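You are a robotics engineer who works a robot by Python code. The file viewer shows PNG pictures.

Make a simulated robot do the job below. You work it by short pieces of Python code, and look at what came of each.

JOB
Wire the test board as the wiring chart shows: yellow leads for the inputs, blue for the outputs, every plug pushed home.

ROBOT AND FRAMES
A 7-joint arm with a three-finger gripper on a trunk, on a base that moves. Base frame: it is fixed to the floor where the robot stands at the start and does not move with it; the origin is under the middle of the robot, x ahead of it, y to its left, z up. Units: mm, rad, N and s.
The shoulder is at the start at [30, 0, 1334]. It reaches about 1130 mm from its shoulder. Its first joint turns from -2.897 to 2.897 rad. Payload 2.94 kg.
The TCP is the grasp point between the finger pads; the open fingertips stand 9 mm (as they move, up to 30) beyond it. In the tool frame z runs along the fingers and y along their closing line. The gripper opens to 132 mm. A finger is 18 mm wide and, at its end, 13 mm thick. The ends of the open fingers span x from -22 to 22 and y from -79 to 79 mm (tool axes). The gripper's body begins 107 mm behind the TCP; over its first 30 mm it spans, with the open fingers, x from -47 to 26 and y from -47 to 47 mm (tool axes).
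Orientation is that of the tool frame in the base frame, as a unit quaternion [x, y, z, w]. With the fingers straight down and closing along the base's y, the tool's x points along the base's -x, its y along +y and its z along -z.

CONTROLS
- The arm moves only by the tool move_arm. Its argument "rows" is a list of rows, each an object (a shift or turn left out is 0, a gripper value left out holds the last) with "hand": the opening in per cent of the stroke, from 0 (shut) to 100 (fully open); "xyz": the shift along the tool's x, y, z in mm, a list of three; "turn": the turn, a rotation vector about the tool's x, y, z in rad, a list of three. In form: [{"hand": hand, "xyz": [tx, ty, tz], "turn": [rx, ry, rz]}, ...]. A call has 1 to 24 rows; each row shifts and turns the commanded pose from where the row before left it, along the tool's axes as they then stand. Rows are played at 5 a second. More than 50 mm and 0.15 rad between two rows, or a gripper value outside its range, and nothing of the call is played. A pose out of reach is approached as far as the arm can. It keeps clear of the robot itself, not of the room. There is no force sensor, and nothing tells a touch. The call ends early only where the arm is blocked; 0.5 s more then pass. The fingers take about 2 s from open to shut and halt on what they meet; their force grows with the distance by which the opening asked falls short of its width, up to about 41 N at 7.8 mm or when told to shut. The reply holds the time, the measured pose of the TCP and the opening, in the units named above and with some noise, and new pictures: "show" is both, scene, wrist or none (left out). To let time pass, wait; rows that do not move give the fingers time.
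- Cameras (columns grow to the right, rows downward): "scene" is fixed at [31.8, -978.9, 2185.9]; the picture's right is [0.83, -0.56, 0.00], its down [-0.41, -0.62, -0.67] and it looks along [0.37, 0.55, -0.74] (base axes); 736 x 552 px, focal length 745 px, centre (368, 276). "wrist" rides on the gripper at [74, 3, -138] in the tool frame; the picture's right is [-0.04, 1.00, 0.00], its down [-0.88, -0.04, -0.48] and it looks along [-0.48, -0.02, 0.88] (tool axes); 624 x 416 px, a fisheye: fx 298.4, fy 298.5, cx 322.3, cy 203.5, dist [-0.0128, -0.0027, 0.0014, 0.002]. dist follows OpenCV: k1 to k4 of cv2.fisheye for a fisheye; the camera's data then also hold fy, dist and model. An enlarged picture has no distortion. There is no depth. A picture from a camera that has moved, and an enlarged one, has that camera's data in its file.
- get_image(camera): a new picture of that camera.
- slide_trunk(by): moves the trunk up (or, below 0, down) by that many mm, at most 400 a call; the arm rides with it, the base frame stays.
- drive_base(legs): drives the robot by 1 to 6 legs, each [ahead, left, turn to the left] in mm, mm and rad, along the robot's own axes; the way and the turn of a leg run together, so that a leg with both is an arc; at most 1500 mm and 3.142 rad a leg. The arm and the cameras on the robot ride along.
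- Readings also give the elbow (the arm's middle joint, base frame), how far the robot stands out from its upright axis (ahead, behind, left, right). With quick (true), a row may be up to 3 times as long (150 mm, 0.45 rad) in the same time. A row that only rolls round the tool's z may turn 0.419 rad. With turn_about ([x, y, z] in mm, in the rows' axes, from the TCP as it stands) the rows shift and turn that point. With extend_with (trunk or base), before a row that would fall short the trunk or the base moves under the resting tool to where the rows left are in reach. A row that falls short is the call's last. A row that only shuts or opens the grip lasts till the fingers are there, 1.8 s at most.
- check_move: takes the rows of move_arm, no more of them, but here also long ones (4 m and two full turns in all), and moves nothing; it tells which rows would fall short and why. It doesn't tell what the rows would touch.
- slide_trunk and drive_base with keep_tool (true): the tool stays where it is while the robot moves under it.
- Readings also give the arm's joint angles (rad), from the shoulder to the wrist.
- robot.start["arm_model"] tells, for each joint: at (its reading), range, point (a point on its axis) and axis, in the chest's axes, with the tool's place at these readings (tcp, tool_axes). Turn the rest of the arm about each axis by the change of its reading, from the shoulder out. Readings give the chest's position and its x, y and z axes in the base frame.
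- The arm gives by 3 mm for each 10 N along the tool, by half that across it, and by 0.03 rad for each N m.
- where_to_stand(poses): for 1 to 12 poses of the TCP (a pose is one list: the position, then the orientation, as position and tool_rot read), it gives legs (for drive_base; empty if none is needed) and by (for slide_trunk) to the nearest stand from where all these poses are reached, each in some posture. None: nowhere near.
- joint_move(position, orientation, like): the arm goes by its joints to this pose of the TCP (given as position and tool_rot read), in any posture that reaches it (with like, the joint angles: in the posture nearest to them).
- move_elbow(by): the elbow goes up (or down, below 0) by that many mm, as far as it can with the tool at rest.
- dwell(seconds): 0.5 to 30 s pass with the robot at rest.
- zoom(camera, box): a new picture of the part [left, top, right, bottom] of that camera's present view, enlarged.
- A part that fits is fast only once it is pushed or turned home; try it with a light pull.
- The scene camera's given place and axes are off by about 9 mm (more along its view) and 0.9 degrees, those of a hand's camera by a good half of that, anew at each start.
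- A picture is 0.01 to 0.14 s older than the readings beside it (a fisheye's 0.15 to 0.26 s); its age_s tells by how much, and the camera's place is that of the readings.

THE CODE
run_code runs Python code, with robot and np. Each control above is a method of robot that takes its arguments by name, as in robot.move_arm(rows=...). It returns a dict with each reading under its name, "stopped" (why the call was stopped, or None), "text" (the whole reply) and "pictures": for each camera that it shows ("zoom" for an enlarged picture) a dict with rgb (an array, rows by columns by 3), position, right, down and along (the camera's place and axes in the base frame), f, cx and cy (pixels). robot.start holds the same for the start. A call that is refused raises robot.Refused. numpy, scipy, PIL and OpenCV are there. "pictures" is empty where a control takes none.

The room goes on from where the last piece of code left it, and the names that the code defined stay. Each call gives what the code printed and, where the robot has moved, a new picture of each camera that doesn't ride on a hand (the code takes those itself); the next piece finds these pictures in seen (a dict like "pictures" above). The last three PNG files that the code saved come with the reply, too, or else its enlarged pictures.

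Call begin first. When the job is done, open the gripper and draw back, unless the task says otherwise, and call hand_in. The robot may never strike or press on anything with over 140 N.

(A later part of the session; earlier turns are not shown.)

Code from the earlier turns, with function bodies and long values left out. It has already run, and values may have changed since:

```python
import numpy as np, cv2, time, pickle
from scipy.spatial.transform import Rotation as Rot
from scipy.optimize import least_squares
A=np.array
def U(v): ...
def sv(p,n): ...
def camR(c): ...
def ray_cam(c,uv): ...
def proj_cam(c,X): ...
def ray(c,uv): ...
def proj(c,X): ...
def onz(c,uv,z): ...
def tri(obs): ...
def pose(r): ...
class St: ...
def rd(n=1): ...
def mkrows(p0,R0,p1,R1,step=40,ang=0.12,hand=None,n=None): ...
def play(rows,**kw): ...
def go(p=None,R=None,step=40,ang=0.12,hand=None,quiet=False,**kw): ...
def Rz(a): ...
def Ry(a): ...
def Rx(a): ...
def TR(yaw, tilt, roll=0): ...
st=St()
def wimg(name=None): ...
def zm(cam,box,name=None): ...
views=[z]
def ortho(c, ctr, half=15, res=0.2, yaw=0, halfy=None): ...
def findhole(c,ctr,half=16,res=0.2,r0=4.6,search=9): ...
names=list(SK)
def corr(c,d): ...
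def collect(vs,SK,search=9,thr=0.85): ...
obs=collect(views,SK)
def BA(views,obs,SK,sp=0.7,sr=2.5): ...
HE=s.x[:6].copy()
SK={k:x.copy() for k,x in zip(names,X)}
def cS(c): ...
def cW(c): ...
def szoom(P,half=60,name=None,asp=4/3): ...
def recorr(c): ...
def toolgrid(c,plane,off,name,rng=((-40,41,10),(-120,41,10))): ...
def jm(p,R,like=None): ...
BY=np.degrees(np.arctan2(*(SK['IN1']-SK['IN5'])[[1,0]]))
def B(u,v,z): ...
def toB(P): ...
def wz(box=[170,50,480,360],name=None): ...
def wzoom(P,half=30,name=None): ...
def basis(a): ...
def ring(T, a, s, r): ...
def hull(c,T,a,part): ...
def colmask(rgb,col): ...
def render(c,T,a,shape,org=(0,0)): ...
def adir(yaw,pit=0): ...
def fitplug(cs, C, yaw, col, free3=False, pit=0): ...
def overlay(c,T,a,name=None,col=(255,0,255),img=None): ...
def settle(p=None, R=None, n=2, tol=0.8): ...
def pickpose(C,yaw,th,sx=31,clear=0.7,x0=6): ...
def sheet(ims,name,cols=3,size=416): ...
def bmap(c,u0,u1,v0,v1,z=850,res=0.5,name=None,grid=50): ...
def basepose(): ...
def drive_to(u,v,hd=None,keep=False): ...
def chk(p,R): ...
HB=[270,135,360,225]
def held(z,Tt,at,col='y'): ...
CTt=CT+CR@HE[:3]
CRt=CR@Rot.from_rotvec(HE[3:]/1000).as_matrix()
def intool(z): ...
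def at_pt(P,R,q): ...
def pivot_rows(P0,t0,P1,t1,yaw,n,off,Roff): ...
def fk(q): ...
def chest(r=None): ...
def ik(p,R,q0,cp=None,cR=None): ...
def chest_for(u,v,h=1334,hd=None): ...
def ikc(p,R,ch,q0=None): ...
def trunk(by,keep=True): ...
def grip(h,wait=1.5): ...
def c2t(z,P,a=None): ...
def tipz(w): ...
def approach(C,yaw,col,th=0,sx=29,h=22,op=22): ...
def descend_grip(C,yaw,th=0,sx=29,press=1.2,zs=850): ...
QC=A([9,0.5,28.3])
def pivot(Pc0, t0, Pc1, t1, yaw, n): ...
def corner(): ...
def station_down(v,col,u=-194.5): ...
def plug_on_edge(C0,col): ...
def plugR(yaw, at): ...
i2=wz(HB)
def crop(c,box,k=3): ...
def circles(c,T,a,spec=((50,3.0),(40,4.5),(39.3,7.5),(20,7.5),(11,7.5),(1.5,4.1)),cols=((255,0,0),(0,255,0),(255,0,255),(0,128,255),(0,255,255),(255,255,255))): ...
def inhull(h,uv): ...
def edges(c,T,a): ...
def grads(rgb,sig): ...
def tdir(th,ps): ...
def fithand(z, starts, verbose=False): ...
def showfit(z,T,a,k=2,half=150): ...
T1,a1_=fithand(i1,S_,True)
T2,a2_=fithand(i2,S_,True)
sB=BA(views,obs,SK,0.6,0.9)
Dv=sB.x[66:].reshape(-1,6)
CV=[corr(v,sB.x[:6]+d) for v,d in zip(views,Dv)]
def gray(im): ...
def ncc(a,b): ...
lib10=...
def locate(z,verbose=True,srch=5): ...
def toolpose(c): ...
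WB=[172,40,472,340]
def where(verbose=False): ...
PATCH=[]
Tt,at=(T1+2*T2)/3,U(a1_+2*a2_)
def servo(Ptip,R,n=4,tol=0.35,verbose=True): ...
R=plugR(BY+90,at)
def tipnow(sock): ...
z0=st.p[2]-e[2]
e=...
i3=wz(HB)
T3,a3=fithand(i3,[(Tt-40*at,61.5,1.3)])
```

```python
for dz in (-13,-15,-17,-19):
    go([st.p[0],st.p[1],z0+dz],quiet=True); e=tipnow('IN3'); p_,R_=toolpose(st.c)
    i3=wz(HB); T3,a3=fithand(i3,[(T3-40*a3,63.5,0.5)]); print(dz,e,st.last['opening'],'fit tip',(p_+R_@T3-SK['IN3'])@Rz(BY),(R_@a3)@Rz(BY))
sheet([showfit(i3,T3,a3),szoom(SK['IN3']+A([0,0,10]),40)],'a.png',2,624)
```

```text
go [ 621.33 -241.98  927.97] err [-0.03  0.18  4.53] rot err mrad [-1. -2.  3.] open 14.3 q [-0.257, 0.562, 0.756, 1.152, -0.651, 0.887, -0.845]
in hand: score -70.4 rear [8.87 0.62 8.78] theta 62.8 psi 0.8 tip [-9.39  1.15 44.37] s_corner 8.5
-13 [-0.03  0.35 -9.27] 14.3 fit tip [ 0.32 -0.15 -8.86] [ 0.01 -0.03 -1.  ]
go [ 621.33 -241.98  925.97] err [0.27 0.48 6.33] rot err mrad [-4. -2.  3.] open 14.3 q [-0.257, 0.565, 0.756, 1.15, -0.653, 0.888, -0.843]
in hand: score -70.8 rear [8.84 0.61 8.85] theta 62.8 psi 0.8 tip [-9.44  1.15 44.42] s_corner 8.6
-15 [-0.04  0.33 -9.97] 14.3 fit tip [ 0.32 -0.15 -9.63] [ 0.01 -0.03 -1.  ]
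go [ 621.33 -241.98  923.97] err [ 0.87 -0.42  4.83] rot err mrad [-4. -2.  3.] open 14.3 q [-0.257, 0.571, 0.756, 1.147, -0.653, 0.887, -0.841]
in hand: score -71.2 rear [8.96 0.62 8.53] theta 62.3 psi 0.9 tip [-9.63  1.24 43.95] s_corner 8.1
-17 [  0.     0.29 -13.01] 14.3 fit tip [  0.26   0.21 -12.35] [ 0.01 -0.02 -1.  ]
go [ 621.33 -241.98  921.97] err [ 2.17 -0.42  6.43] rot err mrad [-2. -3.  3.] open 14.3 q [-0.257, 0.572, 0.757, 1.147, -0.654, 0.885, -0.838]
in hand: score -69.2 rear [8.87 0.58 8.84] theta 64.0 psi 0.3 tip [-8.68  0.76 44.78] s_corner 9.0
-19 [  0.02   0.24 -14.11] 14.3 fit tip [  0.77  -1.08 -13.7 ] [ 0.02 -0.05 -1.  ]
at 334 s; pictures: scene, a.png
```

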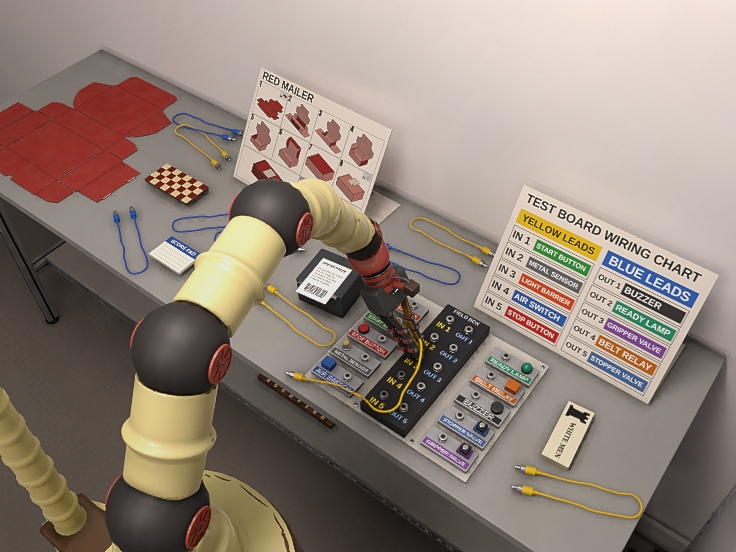

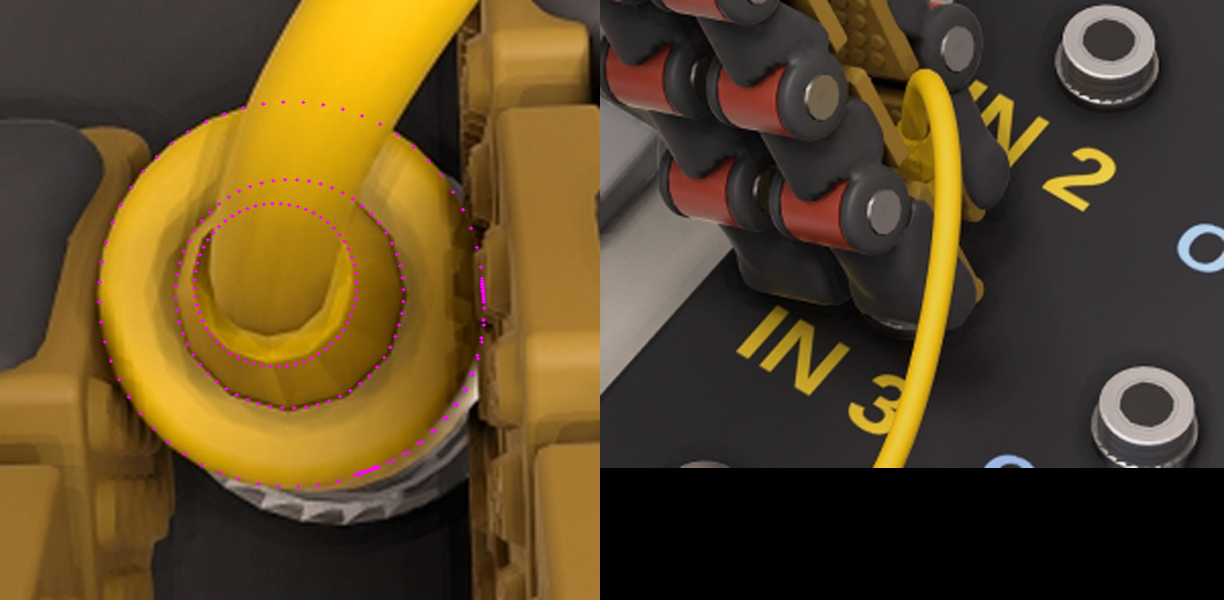

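```python
for dz in (-21,-23,-17,-14,-11,-10):
    go([st.p[0],st.p[1],z0+dz],quiet=True); e=tipnow('IN3'); print(dz,e,st.last['opening'])
i3=wz(HB); T3,a3=fithand(i3,[(T3-40*a3,63.5,0.5)])
```

```text
go [ 621.33 -241.98  919.97] err [ 2.17 -0.42  8.43] rot err mrad [-8. -4.  4.] open 14.3 q [-0.257, 0.576, 0.756, 1.143, -0.654, 0.887, -0.84]
-21 [  0.03   0.23 -14.08] 14.3
go [ 621.33 -241.98  917.97] err [ 2.17 -0.22 10.33] rot err mrad [-13.  -4.   3.] open 14.3 q [-0.258, 0.581, 0.754, 1.14, -0.656, 0.892, -0.838]
-23 [  0.07   0.19 -14.12] 14.3
go [ 621.33 -241.98  923.97] err [ 2.27 -0.32  4.33] rot err mrad [-7. -3.  3.] open 14.3 q [-0.258, 0.578, 0.754, 1.141, -0.654, 0.892, -0.84]
-17 [  0.07   0.25 -14.11] 14.3
-14 [  0.07   0.26 -14.13] 14.3
-11 [  0.06   0.29 -14.12] 14.3
go [ 621.33 -241.98  930.97] err [ 2.17 -0.62 -2.47] rot err mrad [ 2. -1.  3.] open 14.3 q [-0.257, 0.559, 0.761, 1.159, -0.654, 0.874, -0.838]
-10 [  0.06   0.31 -14.11] 14.3
in hand: score -71.0 rear [9.18 0.61 8.03] theta 62.2 psi 0.9 tip [-9.5   1.25 43.4 ] s_corner 7.5
at 339 s; pictures: scene, 524_zoom.png, 527_zoom.png, 528_zoom.png
```

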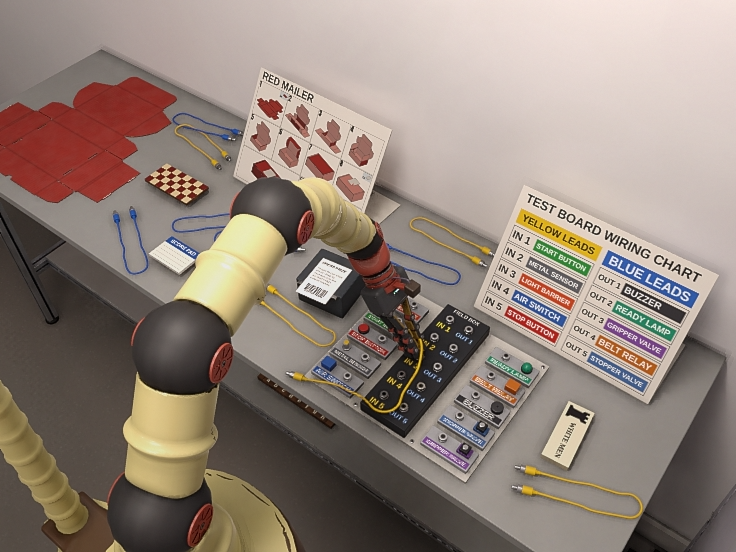

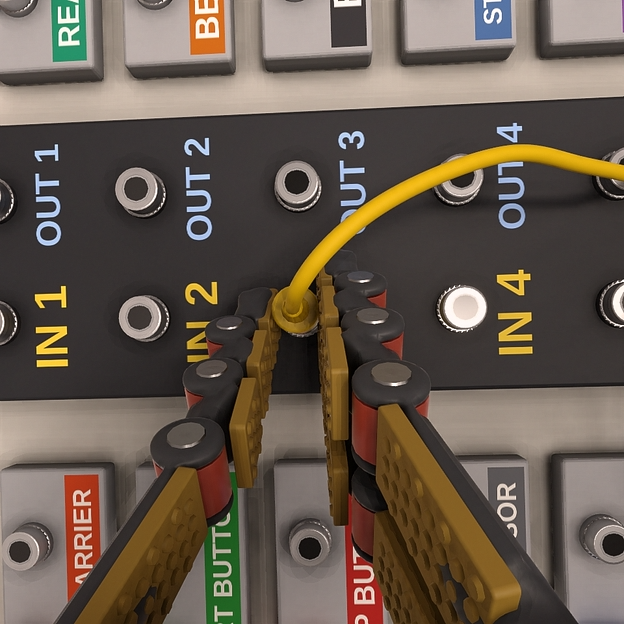

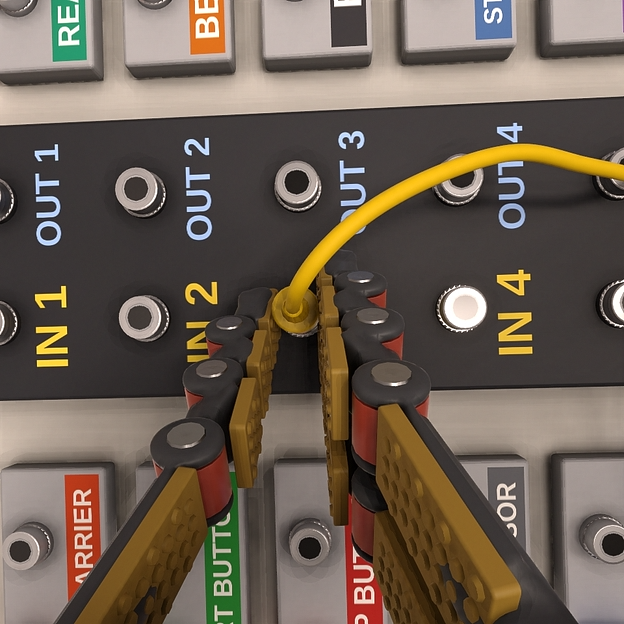

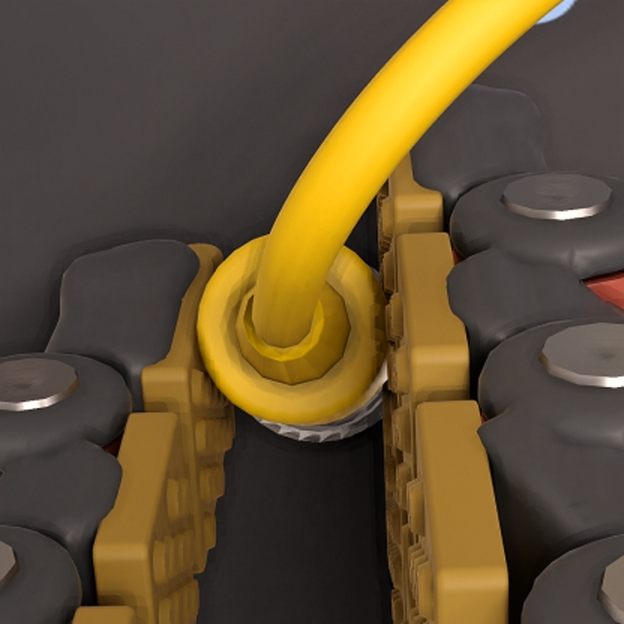

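```python
go([st.p[0],st.p[1],z0-14],quiet=True); grip(20,1.0)
go(st.p-st.R[:,2]*45,step=10,quiet=True); go(st.p+A([0,0,50])+Rz(BY)@A([0,40,0]),step=15); rd(2)
a1=szoom(SK['IN3']+A([0,0,12]),32); c=locate(wz(WB)); w1=wzoom(SK['IN3']+A([0,0,12]),35)
dn=A([0,0,-1.])
sheet([a1,overlay(a1,SK['IN3']+dn*11,dn),w1,c],'a.png',2,624)
```

```text
go [ 601.05 -184.   1016.53] err [-0.15 -0.6  -0.33] rot err mrad [-2. -3.  6.] open 26.2 q [-0.349, 0.476, 0.684, 1.182, -0.567, 1.026, -0.873]
locate n 13 res px 0.03 d [-0.28 -1.67 -0.34 -0.19 -1.56 -0.3 ]
at 345 s; pictures: scene, a.png
```

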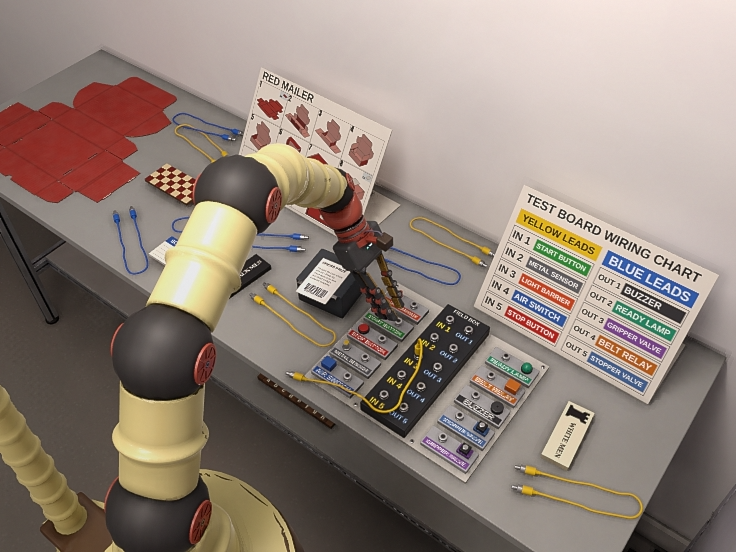

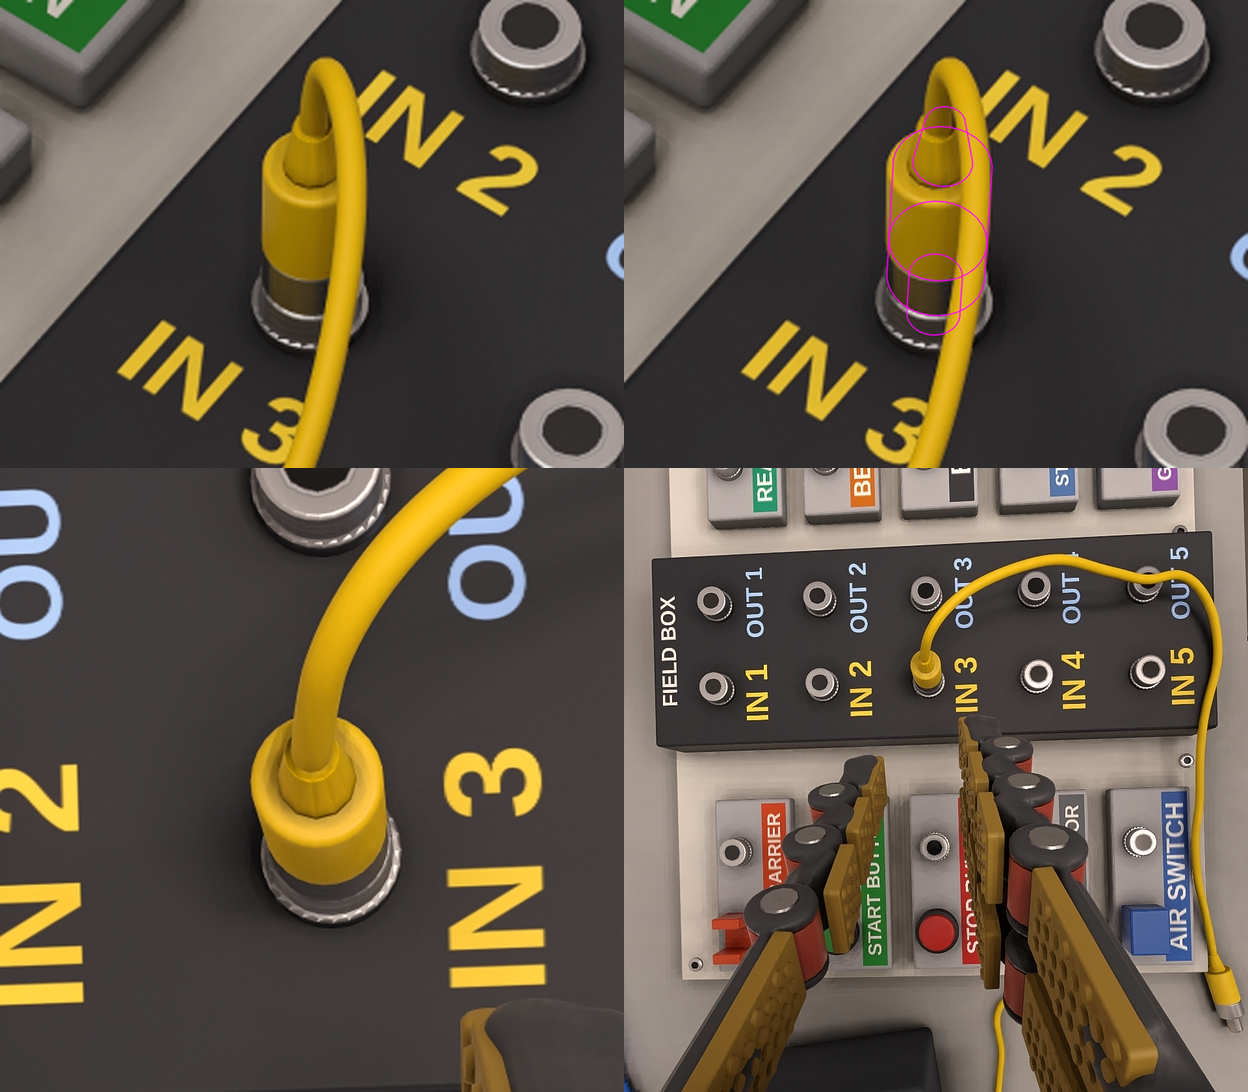

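```python
src=open('lib9.py').read().replace("p=T-a*s+r*n; v=cam-p","r=r*RS; p=T-a*s+r*n; v=cam-p").replace("((7.48,11.5,39,1,1.0),(4.05,2,11,2,0.7))","((7.48*RS,11.5,39,1,1.0),(4.05,2,11,2,0.7))")
open('lib9.py','w').write('RS=0.981\n'+src); exec(open('lib9.py').read())
fithand(i2,[(A([10,0.6,6.]),61.5,1)])
DONE=['IN3']
def findplugs(z,col,zp=857.5,reg=None):
    # bodies of lying plugs from the colour mask
    u0,u1,v0,v1=reg; im,X=ortho(z,B((u0+u1)/2,(v0+v1)/2,zp),(v1-v0)/2,0.5,BY,(u1-u0)/2)
    m=(colmask(im,col)>0.5).astype(np.uint8); d=cv2.distanceTransform(m,cv2.DIST_L2,5)*0.5
    n,lab,stt,cen=cv2.connectedComponentsWithStats((d>5).astype(np.uint8)); out=[]
    for i in range(1,n):
        if stt[i,4]<40 or stt[i,4]>700: continue
        C=X[lab==i].mean(0); best=None
        for y in range(0,360,15):
            a=adir(y); uv=proj(z,C)[0]; h=int(30*z['f']/np.linalg.norm(C-z['position'])); x0,y0=max(0,int(uv[0])-h),max(0,int(uv[1])-h)
            mm=colmask(z['rgb'][y0:int(uv[1])+h,x0:int(uv[0])+h],col); t=(render(z,C+30*a,a,mm.shape,(x0,y0))*(1-2*mm)).sum()
            if best is None or t<best[0]: best=(t,y)
        f=fitplug([z],C,best[1],col); out.append(f); print('plug',toB(f[0]),'yaw(B) %.1f'%((f[1]-BY+180)%360-180),round(f[3]))
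    return out
go(B(-150,250,1010),TR(BY+95,-15),step=25); rd(2); z=wz(WB)
fs=findplugs(z,'y',reg=(-200,-110,170,300))
sheet([overlay(z,fs[0][0]+30*adir(fs[0][1]),adir(fs[0][1]))],'a.png',1,624)
```

```text
in hand: score -69.7 rear [10.33  0.72  6.4 ] theta 61.5 psi 1.3 tip [-8.73  1.62 41.55] s_corner 5.3
go [ 413.38  -86.46 1010.  ] err [-0.28 -1.64  0.5 ] rot err mrad [-1. -6.  3.] open 26.2 q [-0.595, 0.236, 0.775, 1.442, -0.319, 0.834, -0.841]
plug [-173.4   208.29  857.5 ] yaw(B) 105.4 -408
at 349 s; pictures: scene, a.png
```

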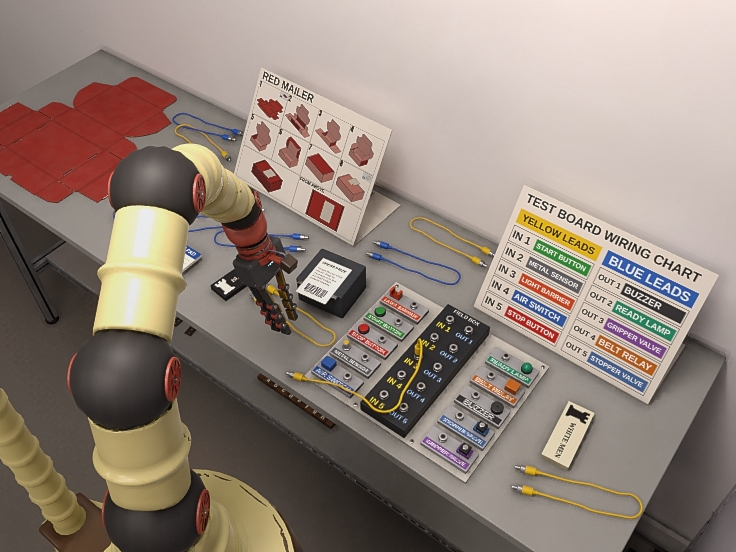

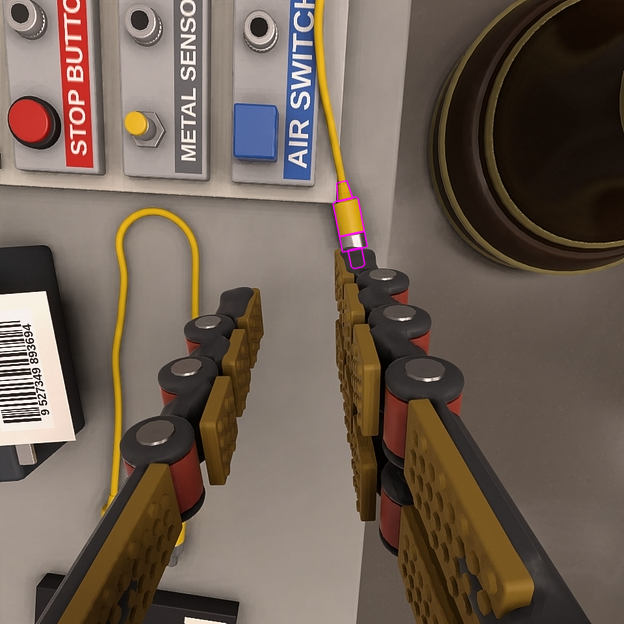

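```python
C,yw,z,im=approach(fs[0][0],fs[0][1],'y'); sheet([im,szoom(C,50)],'a.png',2,624)
```

```text
refit [-174.01  206.83  857.5 ] 105.7 shift [-0.11 -1.59  0.  ] -392 q [-0.436, 0.253, 0.901, 1.55, 0.007, 0.433, -1.424]
at 354 s; pictures: scene, a.png
```

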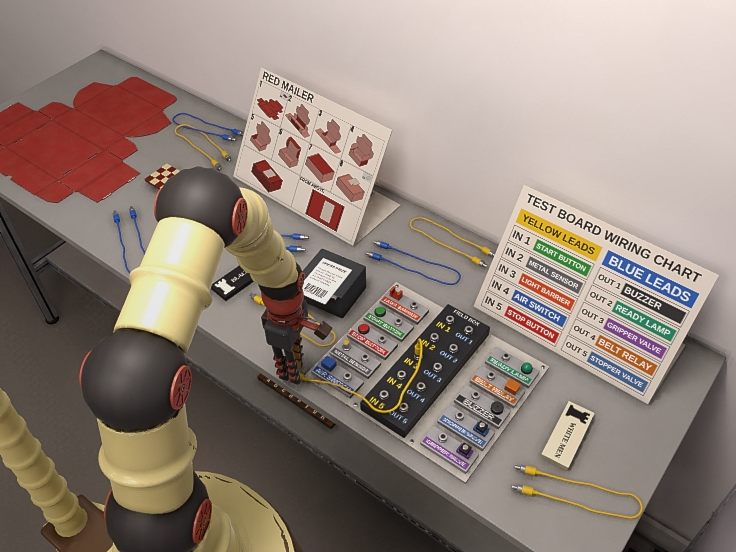

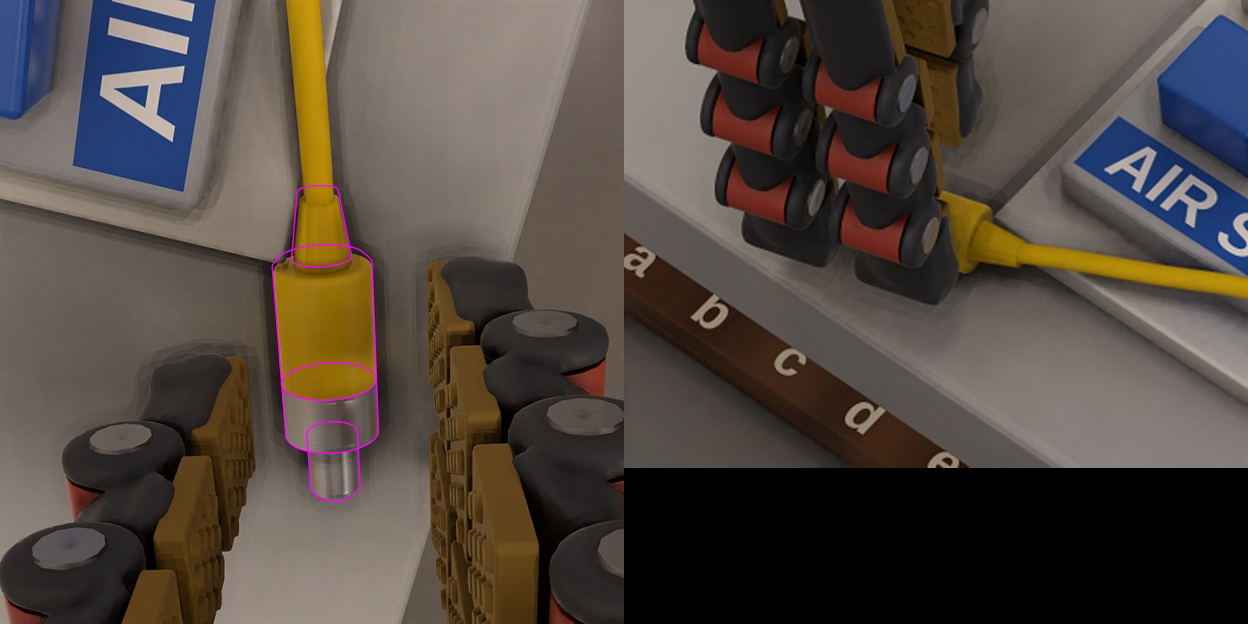

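```python
def station(v,col,t1=52,u=-194.5,sft=30):
    sf,Ct,im0=station_down(v,col,u)
    Pc=corner(); b=toB(Pc); Pc0=B(b[0],b[1],850.6); Pc1=B(u-0.3,b[1]+np.clip(sf-sft,-8,8),850.6)
    pivot(Pc0,0,Pc1,t1,BY+90,16); print('corner',toB(corner()),st.last['joint angles'])
    return im0,wz(HB)
if descend_grip(C,yw):
    go(st.p+A([0,0,50]),step=15,quiet=True)
    im0,i1=station(250,'y')
    S_=[(A([x,0.8,z_]),th,ps) for x,z_ in ((10,10),(14,12)) for th in (48,58) for ps in (0,)]
    T1,a1_=fithand(i1,S_,True)
    sheet([im0,i1,showfit(i1,T1,a1_)],'a.png',3,560)
```

```text
go [ 398.7  -128.08  876.55] err [ 1.6  -2.12  2.05] rot err mrad [-2. -4.  2.] open 20.1 q [-0.438, 0.298, 0.911, 1.522, -0.012, 0.405, -1.403]
grip err [-0.33 -1.16  0.3 ] [-0.13  0.04  0.7 ] opening 14.2 lifted 14.2
go [368.79 -91.82 886.3 ] err [ 2.81 -0.58 -1.9 ] rot err mrad [ 0. -3.  7.] open 14.6 q [-0.529, 0.298, 0.899, 1.52, 0.002, 0.415, -1.058]
corner [-194.41  249.79  850.2 ]
open 18.1
plug [-193.99  251.51  857.5 ] 94.7 -390 tool [ 8.84  0.82 21.22] [-1.    0.08 -0.  ] s_foot 30.2
corner [-194.63  250.76  850.42] [-0.044, 0.161, 1.522, 1.122, 1.351, 0.935, -2.723]
    -5.3 [10.97  2.51  6.33] 47.1 2.9 tip [-16.25   4.5   35.57]
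    -30.4 [11.68 -0.22  9.88] 72.5 -4.4 tip [-0.34 -3.26 47.91]
    -32.1 [12.78 -0.34  7.99] 64.7 -0.1 tip [-4.34 -0.39 44.14]
    -31.6 [11.88 -0.26  9.81] 64.8 -0.3 tip [-5.18 -0.45 45.99]
in hand: score -32.1 rear [12.78 -0.34  7.99] theta 64.7 psi -0.1 tip [-4.34 -0.39 44.14] s_corner 6.8
at 381 s; pictures: scene, a.png
```

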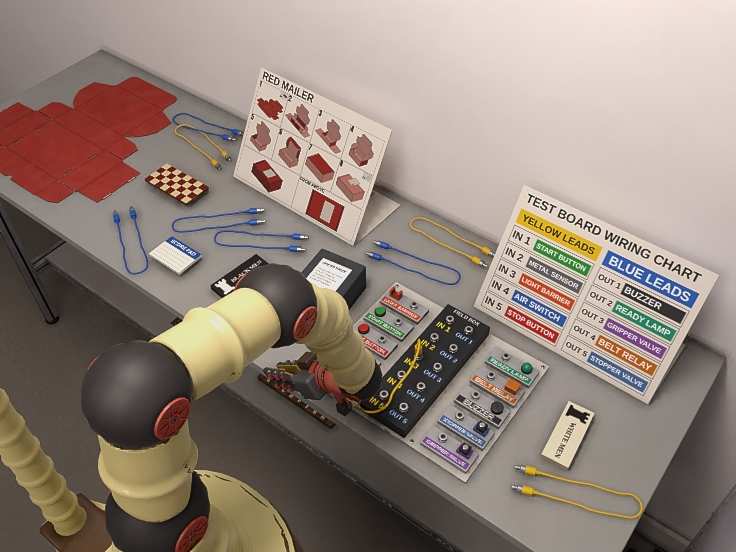

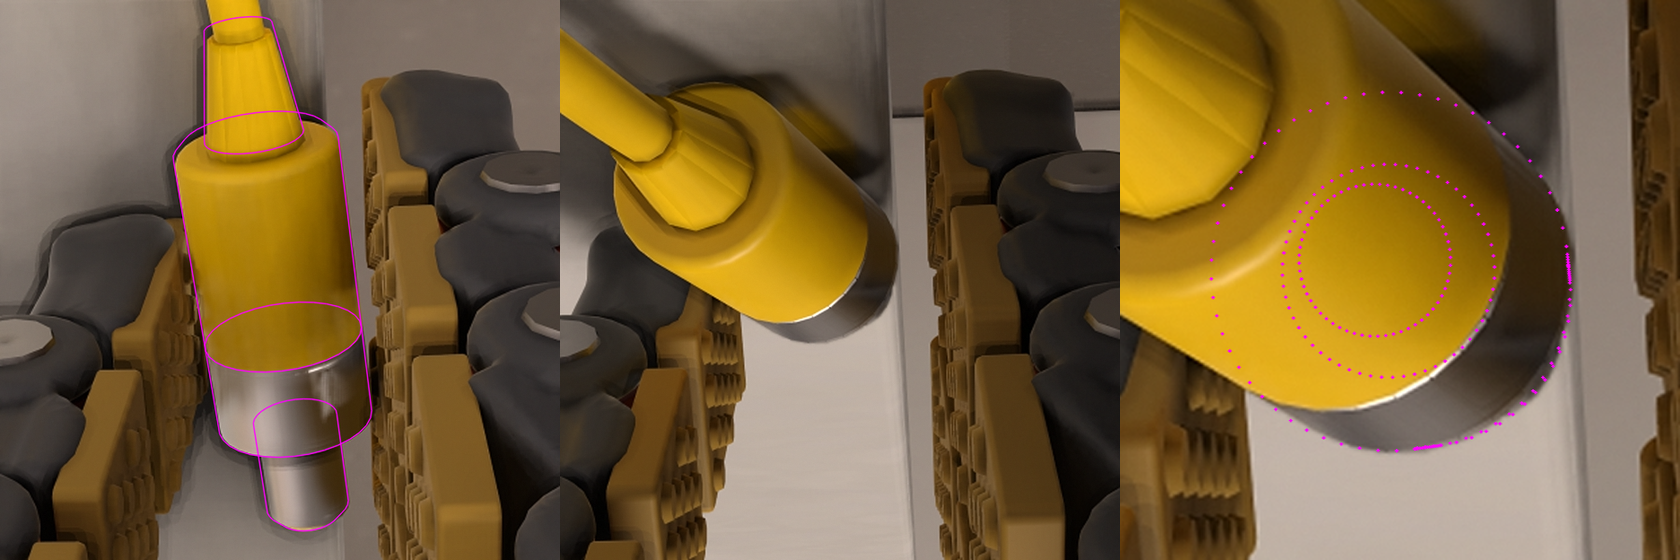

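```python
sf,Ct,im=plug_on_edge(B(-190,243,857.5),'y')
sheet([im,wimg(),szoom(B(-150,130,900),110)],'a.png',3,560)
```

```text
plug [-187.96  228.29  857.5 ] 106.7 -365 tool [17.82 -5.5   6.9 ] [-0.59  0.29  0.75] s_foot 7.0
at 381 s; pictures: a.png
```

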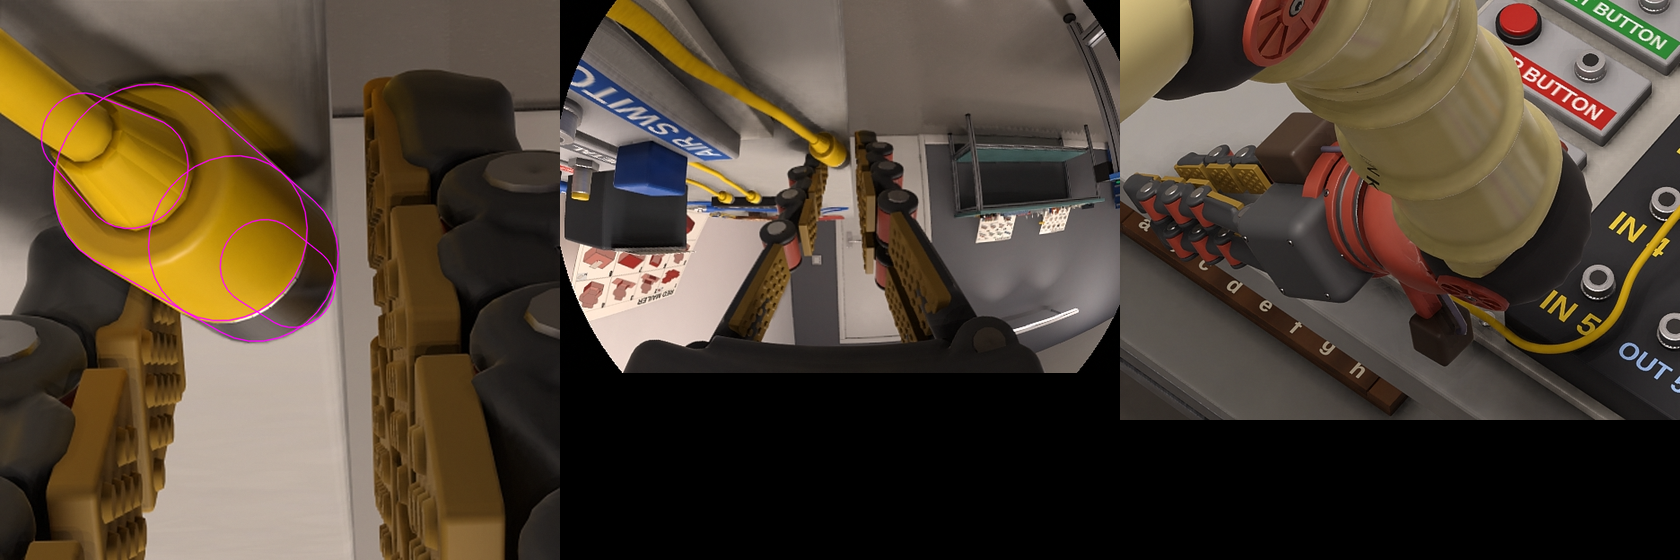

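```python
grip(30,1.0)
b=toB(corner()); go(st.p+Rz(BY)@A([-194.5-b[0],229-b[1],0.6]),step=6,quiet=True); print(toB(corner()))
sf,Ct,im=plug_on_edge(B(-188,228,857.5),'y')
print(grip(17,1.0)); sf,Ct,im2=plug_on_edge(B(-191,228,857.5),'y')
sheet([im,im2],'a.png',3,560)
```

```text
go [ 382.69 -136.75  875.42] err [2.91 0.75 0.38] rot err mrad [-0.  1. -0.] open 39.9 q [0.01, 0.194, 1.501, 1.121, 1.311, 0.956, -2.735]
[-193.07  228.72  851.5 ]
plug [-188.68  225.22  857.5 ] 104.5 -278 tool [ 6.87 -4.1  20.27] [-0.59  0.25  0.76] s_foot 24.0
22.4
plug [-190.83  222.85  857.5 ] 106.4 -282 tool [ 7.89 -2.27 18.25] [-0.59  0.29  0.76] s_foot 22.3
at 387 s; pictures: scene, a.png
```

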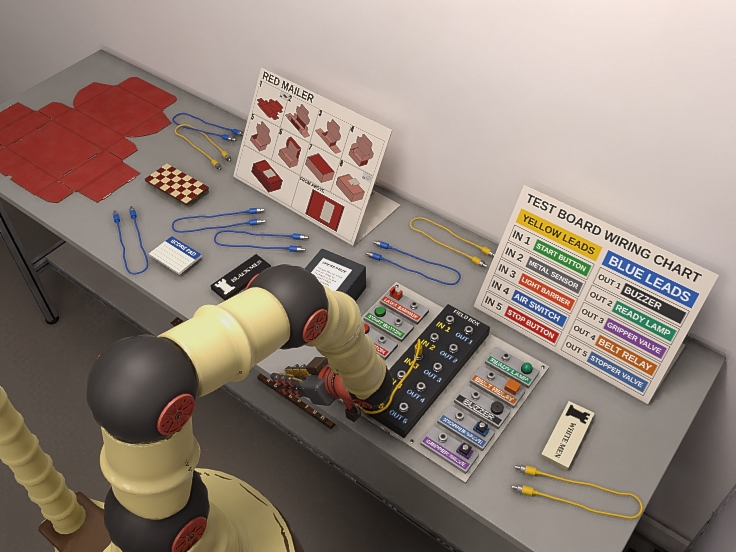

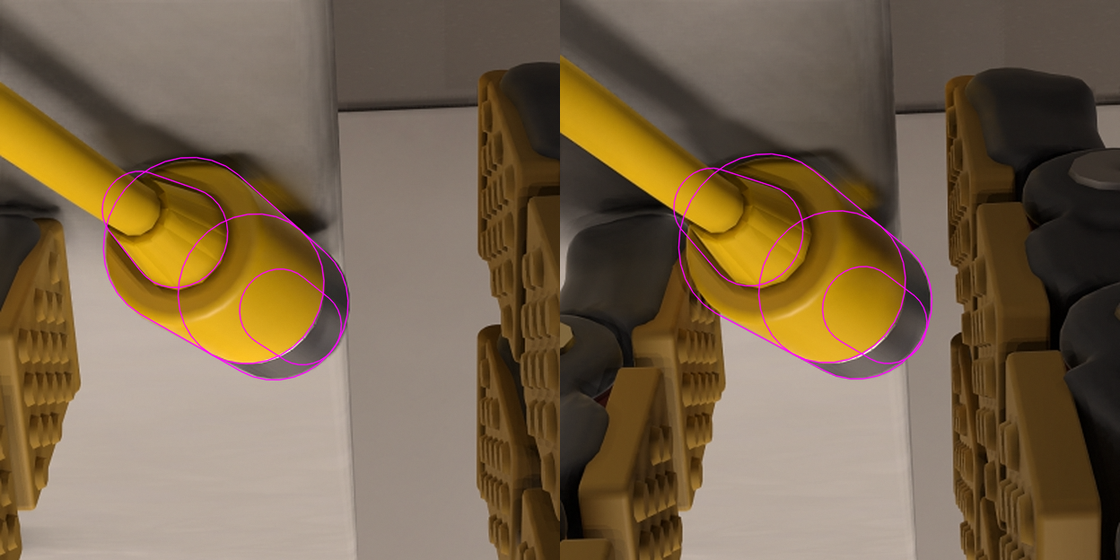

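```python
src=open('lib9.py').read().replace("def fithand(z,starts,verbose=False):","def fithand(z,starts,verbose=False,pw=1.0):").replace("+0.5*(x[1]-0.6)**2+0.02*(x[4]*3-1)**2","+pw*(0.5*(x[1]-0.6)**2+0.02*(x[4]*3-1)**2)")
open('lib9.py','w').write(src); exec(src)
def caged(col,C0):
    z=wz(HB); f=fitplug([z],C0,BY+90,col); a=adir(f[1]); Ct,att=c2t(z,f[0],a)
    th=np.degrees(np.arctan2(att[2],-att[0])); ps=np.degrees(np.arcsin(att[1])); Pr=Ct-10*att; los=U(Pr-CTt)
    T,a=fithand(z,[(Pr+los*k,th+dt,ps*m) for k,dt,m in ((0,0,1),(5,0,0.8),(0,8,0.7),(-4,4,0.8))],pw=0)
    sf=float((T-QC)@a); print('s_foot %.1f'%sf)
    return sf,T,a,showfit(z,T,a)
sf,T1,a1_,im=caged('y',B(-191,225,857.5)); sv(im,'a.png')
```

```text
in hand: score -83.4 rear [14.01 -4.38  9.49] theta 52.6 psi 15.0 tip [-9.46  5.98 40.17] s_corner 1.7
s_foot 21.4
at 387 s; pictures: a.png
```

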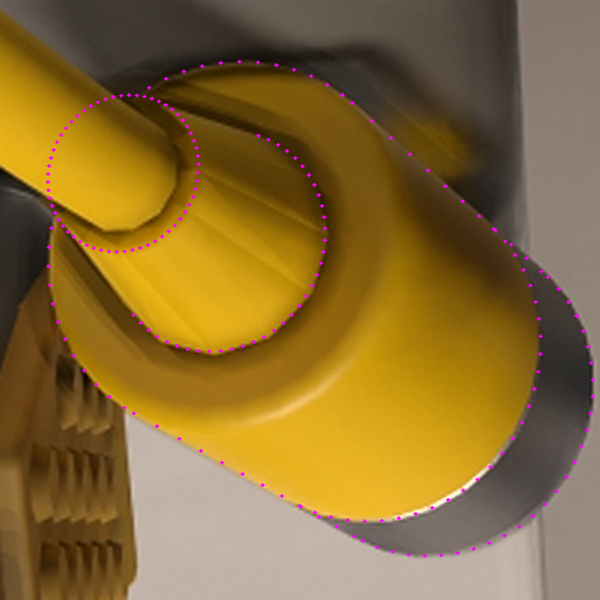

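```python
grip(21,0.7); b=toB(corner()); go(st.p+Rz(BY)@A([-194.5-b[0],-7.5,850.7-b[2]]),step=6,quiet=True); print(toB(corner()))
sf,T1,a1_,im=caged('y',B(-191,223,857.5))
def close_and_fit(starts=None):
    o=grip(0,2.0); go(st.p+A([0,0,8]),step=4,quiet=True); o2=rd(2)[2]; print('closed',o,'lifted',o2)
    z=wz(HB); st.Tt,st.at=fithand(z,starts or [(A([x,0.7,z_]),th,1) for x,z_ in ((10,12),(9,17),(12,8)) for th in (52,60)])
    return showfit(z,st.Tt,st.at)
ims=[im]
if 26<sf<32: ims.append(close_and_fit())
sheet(ims,'a.png',2,600)
```

```text
[-197.03  219.48  850.54]
in hand: score -83.9 rear [ 9.85 -5.94 15.08] theta 52.5 psi 14.3 tip [-13.73   3.91  45.85] s_corner 8.6
s_foot 27.7
closed 14.8 lifted 14.8
in hand: score -71.3 rear [10.78  0.61 14.23] theta 52.4 psi 0.9 tip [-13.62   1.26  45.92] s_corner 8.9
at 395 s; pictures: scene, a.png
```

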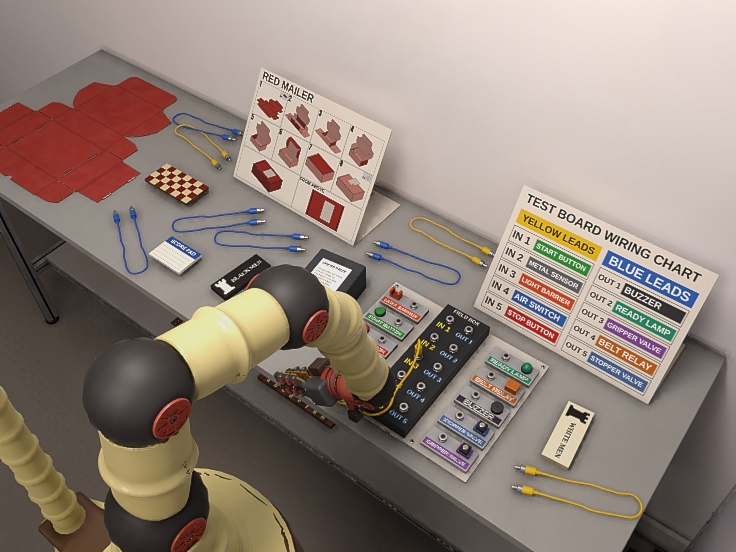

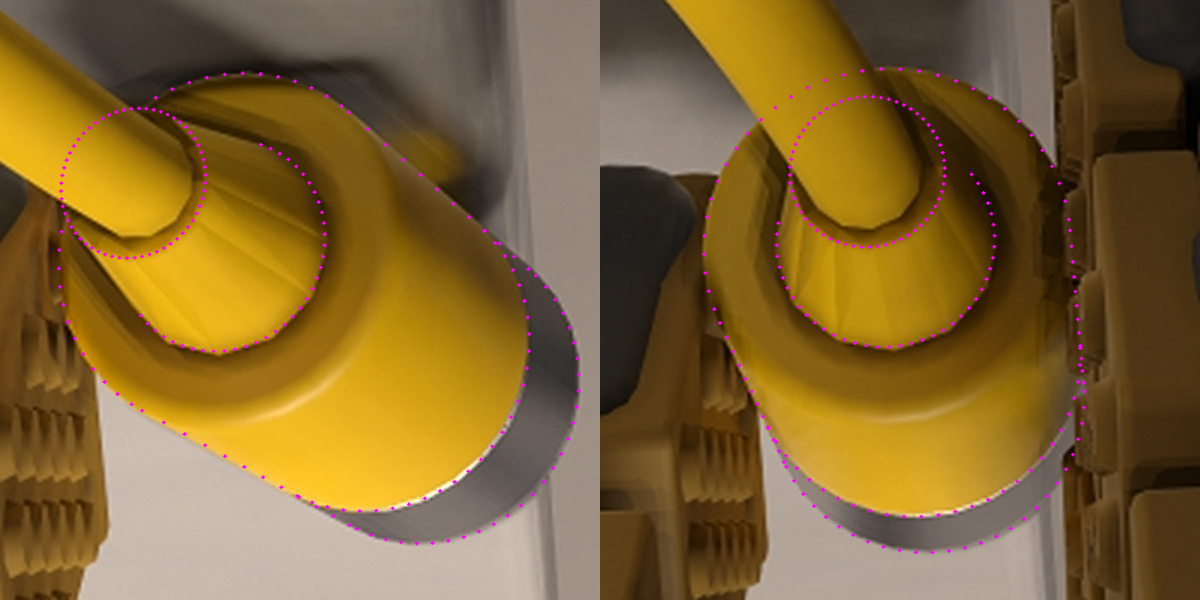

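```python
def tipgo(P,R,**kw): return go(at_pt(P,R,st.Tt),R,**kw)
go(st.p+A([0,0,70]),step=15,quiet=True)
go(B(-110,170,1040),TR(BY+90,5),step=15,ang=0.08)
R=plugR(BY+90,st.at); tipgo(B(60,100,1040),R,step=15,ang=0.08); tipgo(B(170,100,990),R,step=15); rd(1); a1=szoom(B(40,60,930),170)
tipgo(SK['LIGHT']+A([0,0,40]),R,step=12); rd(2); a2=szoom(B(40,60,930),170)
sheet([a1,a2,wz(WB)],'a.png',3,600)
```

```text
go [ 476.61 -149.73 1040.  ] err [1.39 0.63 1.  ] rot err mrad [ 2. -5.  1.] open 14.8 q [-0.269, 0.021, 0.969, 1.389, 0.126, 0.735, -1.405]
go [ 655.08 -145.94 1084.71] err [-0.68 -1.46  2.79] rot err mrad [-4. -6. -1.] open 14.8 q [-0.389, 0.604, 0.646, 0.853, -0.632, 1.347, -0.937]
go [ 759.45 -111.19 1034.71] err [0.75 1.19 0.89] rot err mrad [-5. -5. -1.] open 14.8 q [-0.34, 1.119, 0.323, 0.457, -0.627, 1.487, -1.094]
go [ 706.21 -110.05  964.81] err [-0.01  0.15  0.59] rot err mrad [-5. -5. -1.] open 14.8 q [-0.382, 0.991, 0.499, 0.606, -0.632, 1.349, -0.948]
at 410 s; pictures: scene, a.png
```

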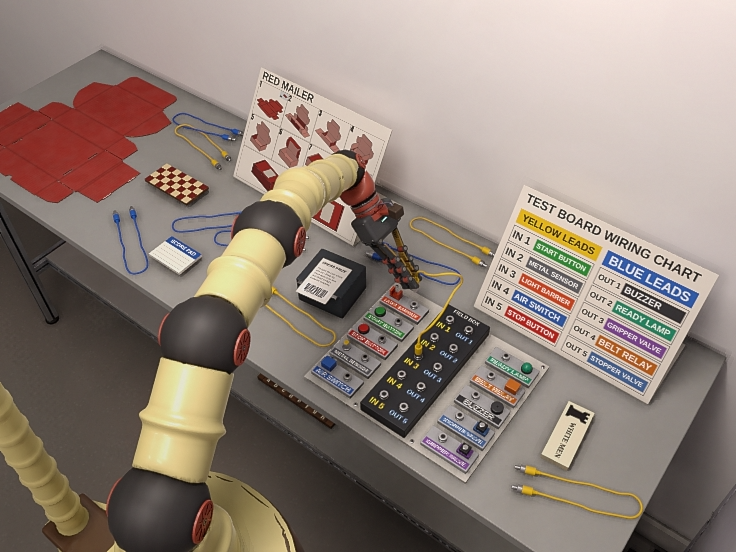

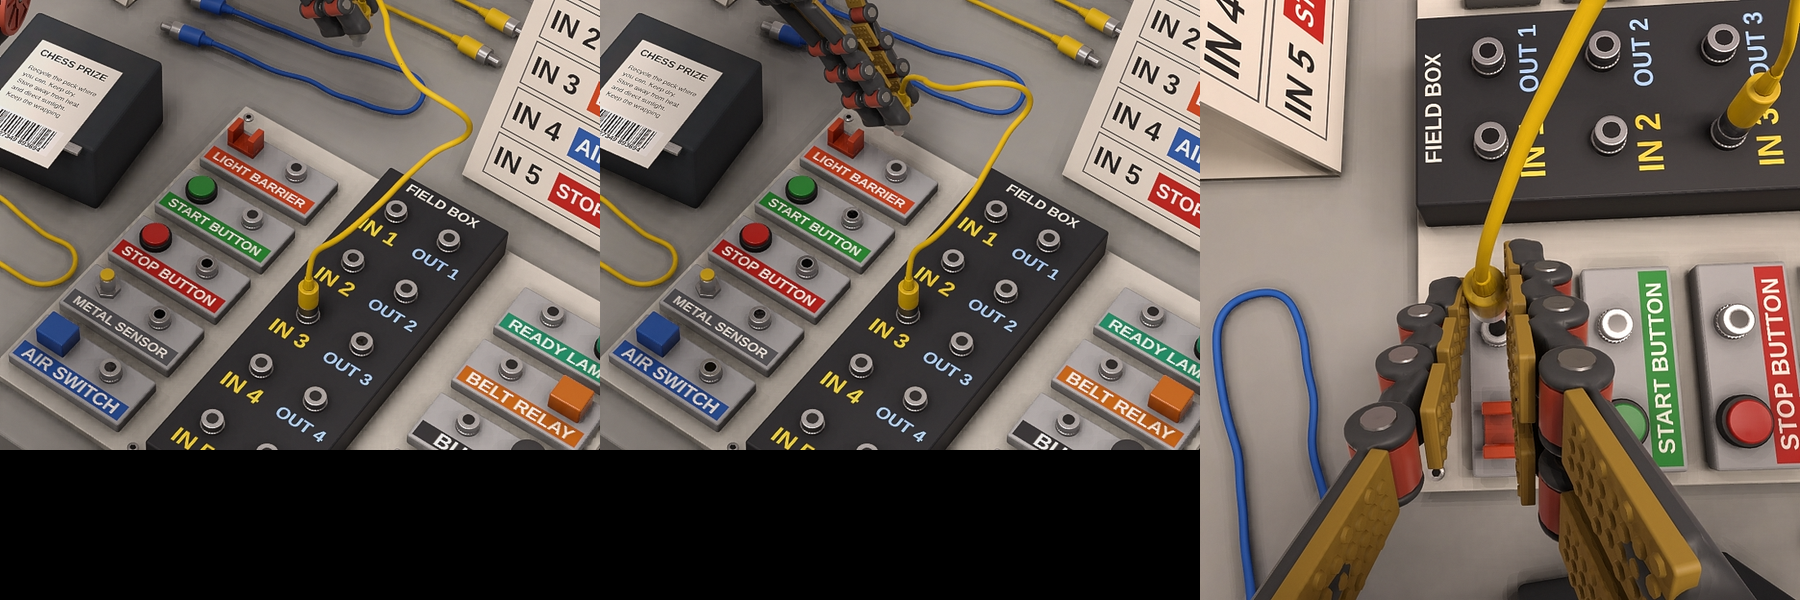

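```python
lib11=r'''
def refit():
    z=wz(HB); th=np.degrees(np.arctan2(st.at[2],-st.at[0])); Pr=st.Tt-40*st.at
    T,a=fithand(z,[(Pr,th,1),(Pr+A([0,0,1.5]),th+1.5,0.5)]); return T,a,showfit(z,T,a)
def tipnow(sock):
    rd(1); p,Rm=where(); return (p+Rm@st.Tt-SK[sock])@Rz(BY)
def align(sock,yaw):
    st.Tt,st.at,im=refit()
    R=plugR(yaw,st.at); tipgo(SK[sock]+A([0,0,12]),R,step=10,quiet=True)
    servo(SK[sock]+A([0,0,8]),R,n=1,verbose=False)
    e=servo(SK[sock]+A([0,0,4]),R,n=3,tol=0.6,verbose=False); print('aligned',-e@Rz(BY))
    return im
def push(sock):
    e=tipnow(sock); z0=st.p[2]-e[2]; log=[]; ok=True
    for dz in (0,-3,-6,-9,-12,-15,-18):
        d=np.zeros(3)
        if dz==0 and np.hypot(*e[:2])>0.7: d=-0.6*Rz(BY)@A([e[0],e[1],0])
        play(mkrows(st.p,st.R,A([st.p[0]+d[0],st.p[1]+d[1],z0+dz]),st.R,n=1)); e=tipnow(sock); log.append((dz,np.round(e,1).tolist()))
        if st.stopped or (e[2]-dz>4.5 and e[2]>-2.5) or np.hypot(*e[:2])>2.5: ok=False; break
    if ok and e[2]>-9.8:
        play(mkrows(st.p,st.R,A([st.p[0],st.p[1],z0-21]),st.R,n=1)); e=tipnow(sock); log.append((-21,np.round(e,1).tolist()))
    print(log); st.z0=z0
    if not ok:
        go([st.p[0],st.p[1],z0+5],quiet=True); print('NOT IN'); return False
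    eh=e[2]
    play(mkrows(st.p,st.R,A([st.p[0],st.p[1],z0+eh+3.5]),st.R,n=2)); e=tipnow(sock)
    play(mkrows(st.p,st.R,A([st.p[0],st.p[1],z0+eh]),st.R,n=1))
    T,a,im=refit(); st.im=im; slip=(T-st.Tt)@st.at
    print('home %.1f, under pull %.1f, slip %.1f'%(eh,e[2],slip))
    return abs(e[2]-eh)<0.5 and eh-slip<-9.3
def release(sock,back=45):
    grip(19,1.0); go(st.p-st.R[:,2]*back,step=10,quiet=True)
    DONE.append(sock)
def seat(sock,half=30):
    a1=szoom(SK[sock]+A([0,0,14]),half); dn=A([0,0,-1.]); im=a1['rgb'].copy()
    uv,n,W=edges(a1,SK[sock]+dn*11,dn)
    for p,w in zip(uv[::2],W[::2]):
        if w>0.05: cv2.circle(im,tuple(int(v) for v in np.round(p*16)),20,(255,0,255),-1,cv2.LINE_AA,4)
    return im
'''
open('lib11.py','w').write(lib11); exec(lib11)
im=align('LIGHT',BY+90); ok=push('LIGHT'); print(ok)
if ok:
    release('LIGHT'); go(st.p+A([0,0,60])+Rz(BY)@A([0,30,0]),step=15); rd(1)
    sheet([im,seat('LIGHT'),wz(WB),szoom(B(40,60,930),170)],'a.png',2,560)
```

```text
in hand: score -73.2 rear [10.89  0.66 14.16] theta 51.5 psi 1.0 tip [-13.99   1.39  45.47] s_corner 8.5
aligned [-0.42 -0.38 -0.24]
[(0, [-0.4, -0.4, 0.7]), (-3, [-0.0, 0.0, -1.8]), (-6, [0.0, -0.0, -3.3]), (-9, [-0.0, 0.0, -5.6]), (-12, [-0.0, 0.0, -6.5]), (-15, [-0.1, 0.1, -10.2]), (-18, [-0.1, 0.0, -11.3])]
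in hand: score -73.2 rear [10.71  0.7  14.63] theta 51.1 psi 0.9 tip [-14.41   1.31  45.76] s_corner 8.8
home -11.3, under pull -11.0, slip 0.5
True
go [ 686.51  -55.88 1008.17] err [ 1.49 -0.02  1.03] rot err mrad [ 0. -2.  6.] open 25.4 q [-0.449, 1.056, 0.379, 0.553, -0.602, 1.48, -0.962]
at 430 s; pictures: scene, a.png
```

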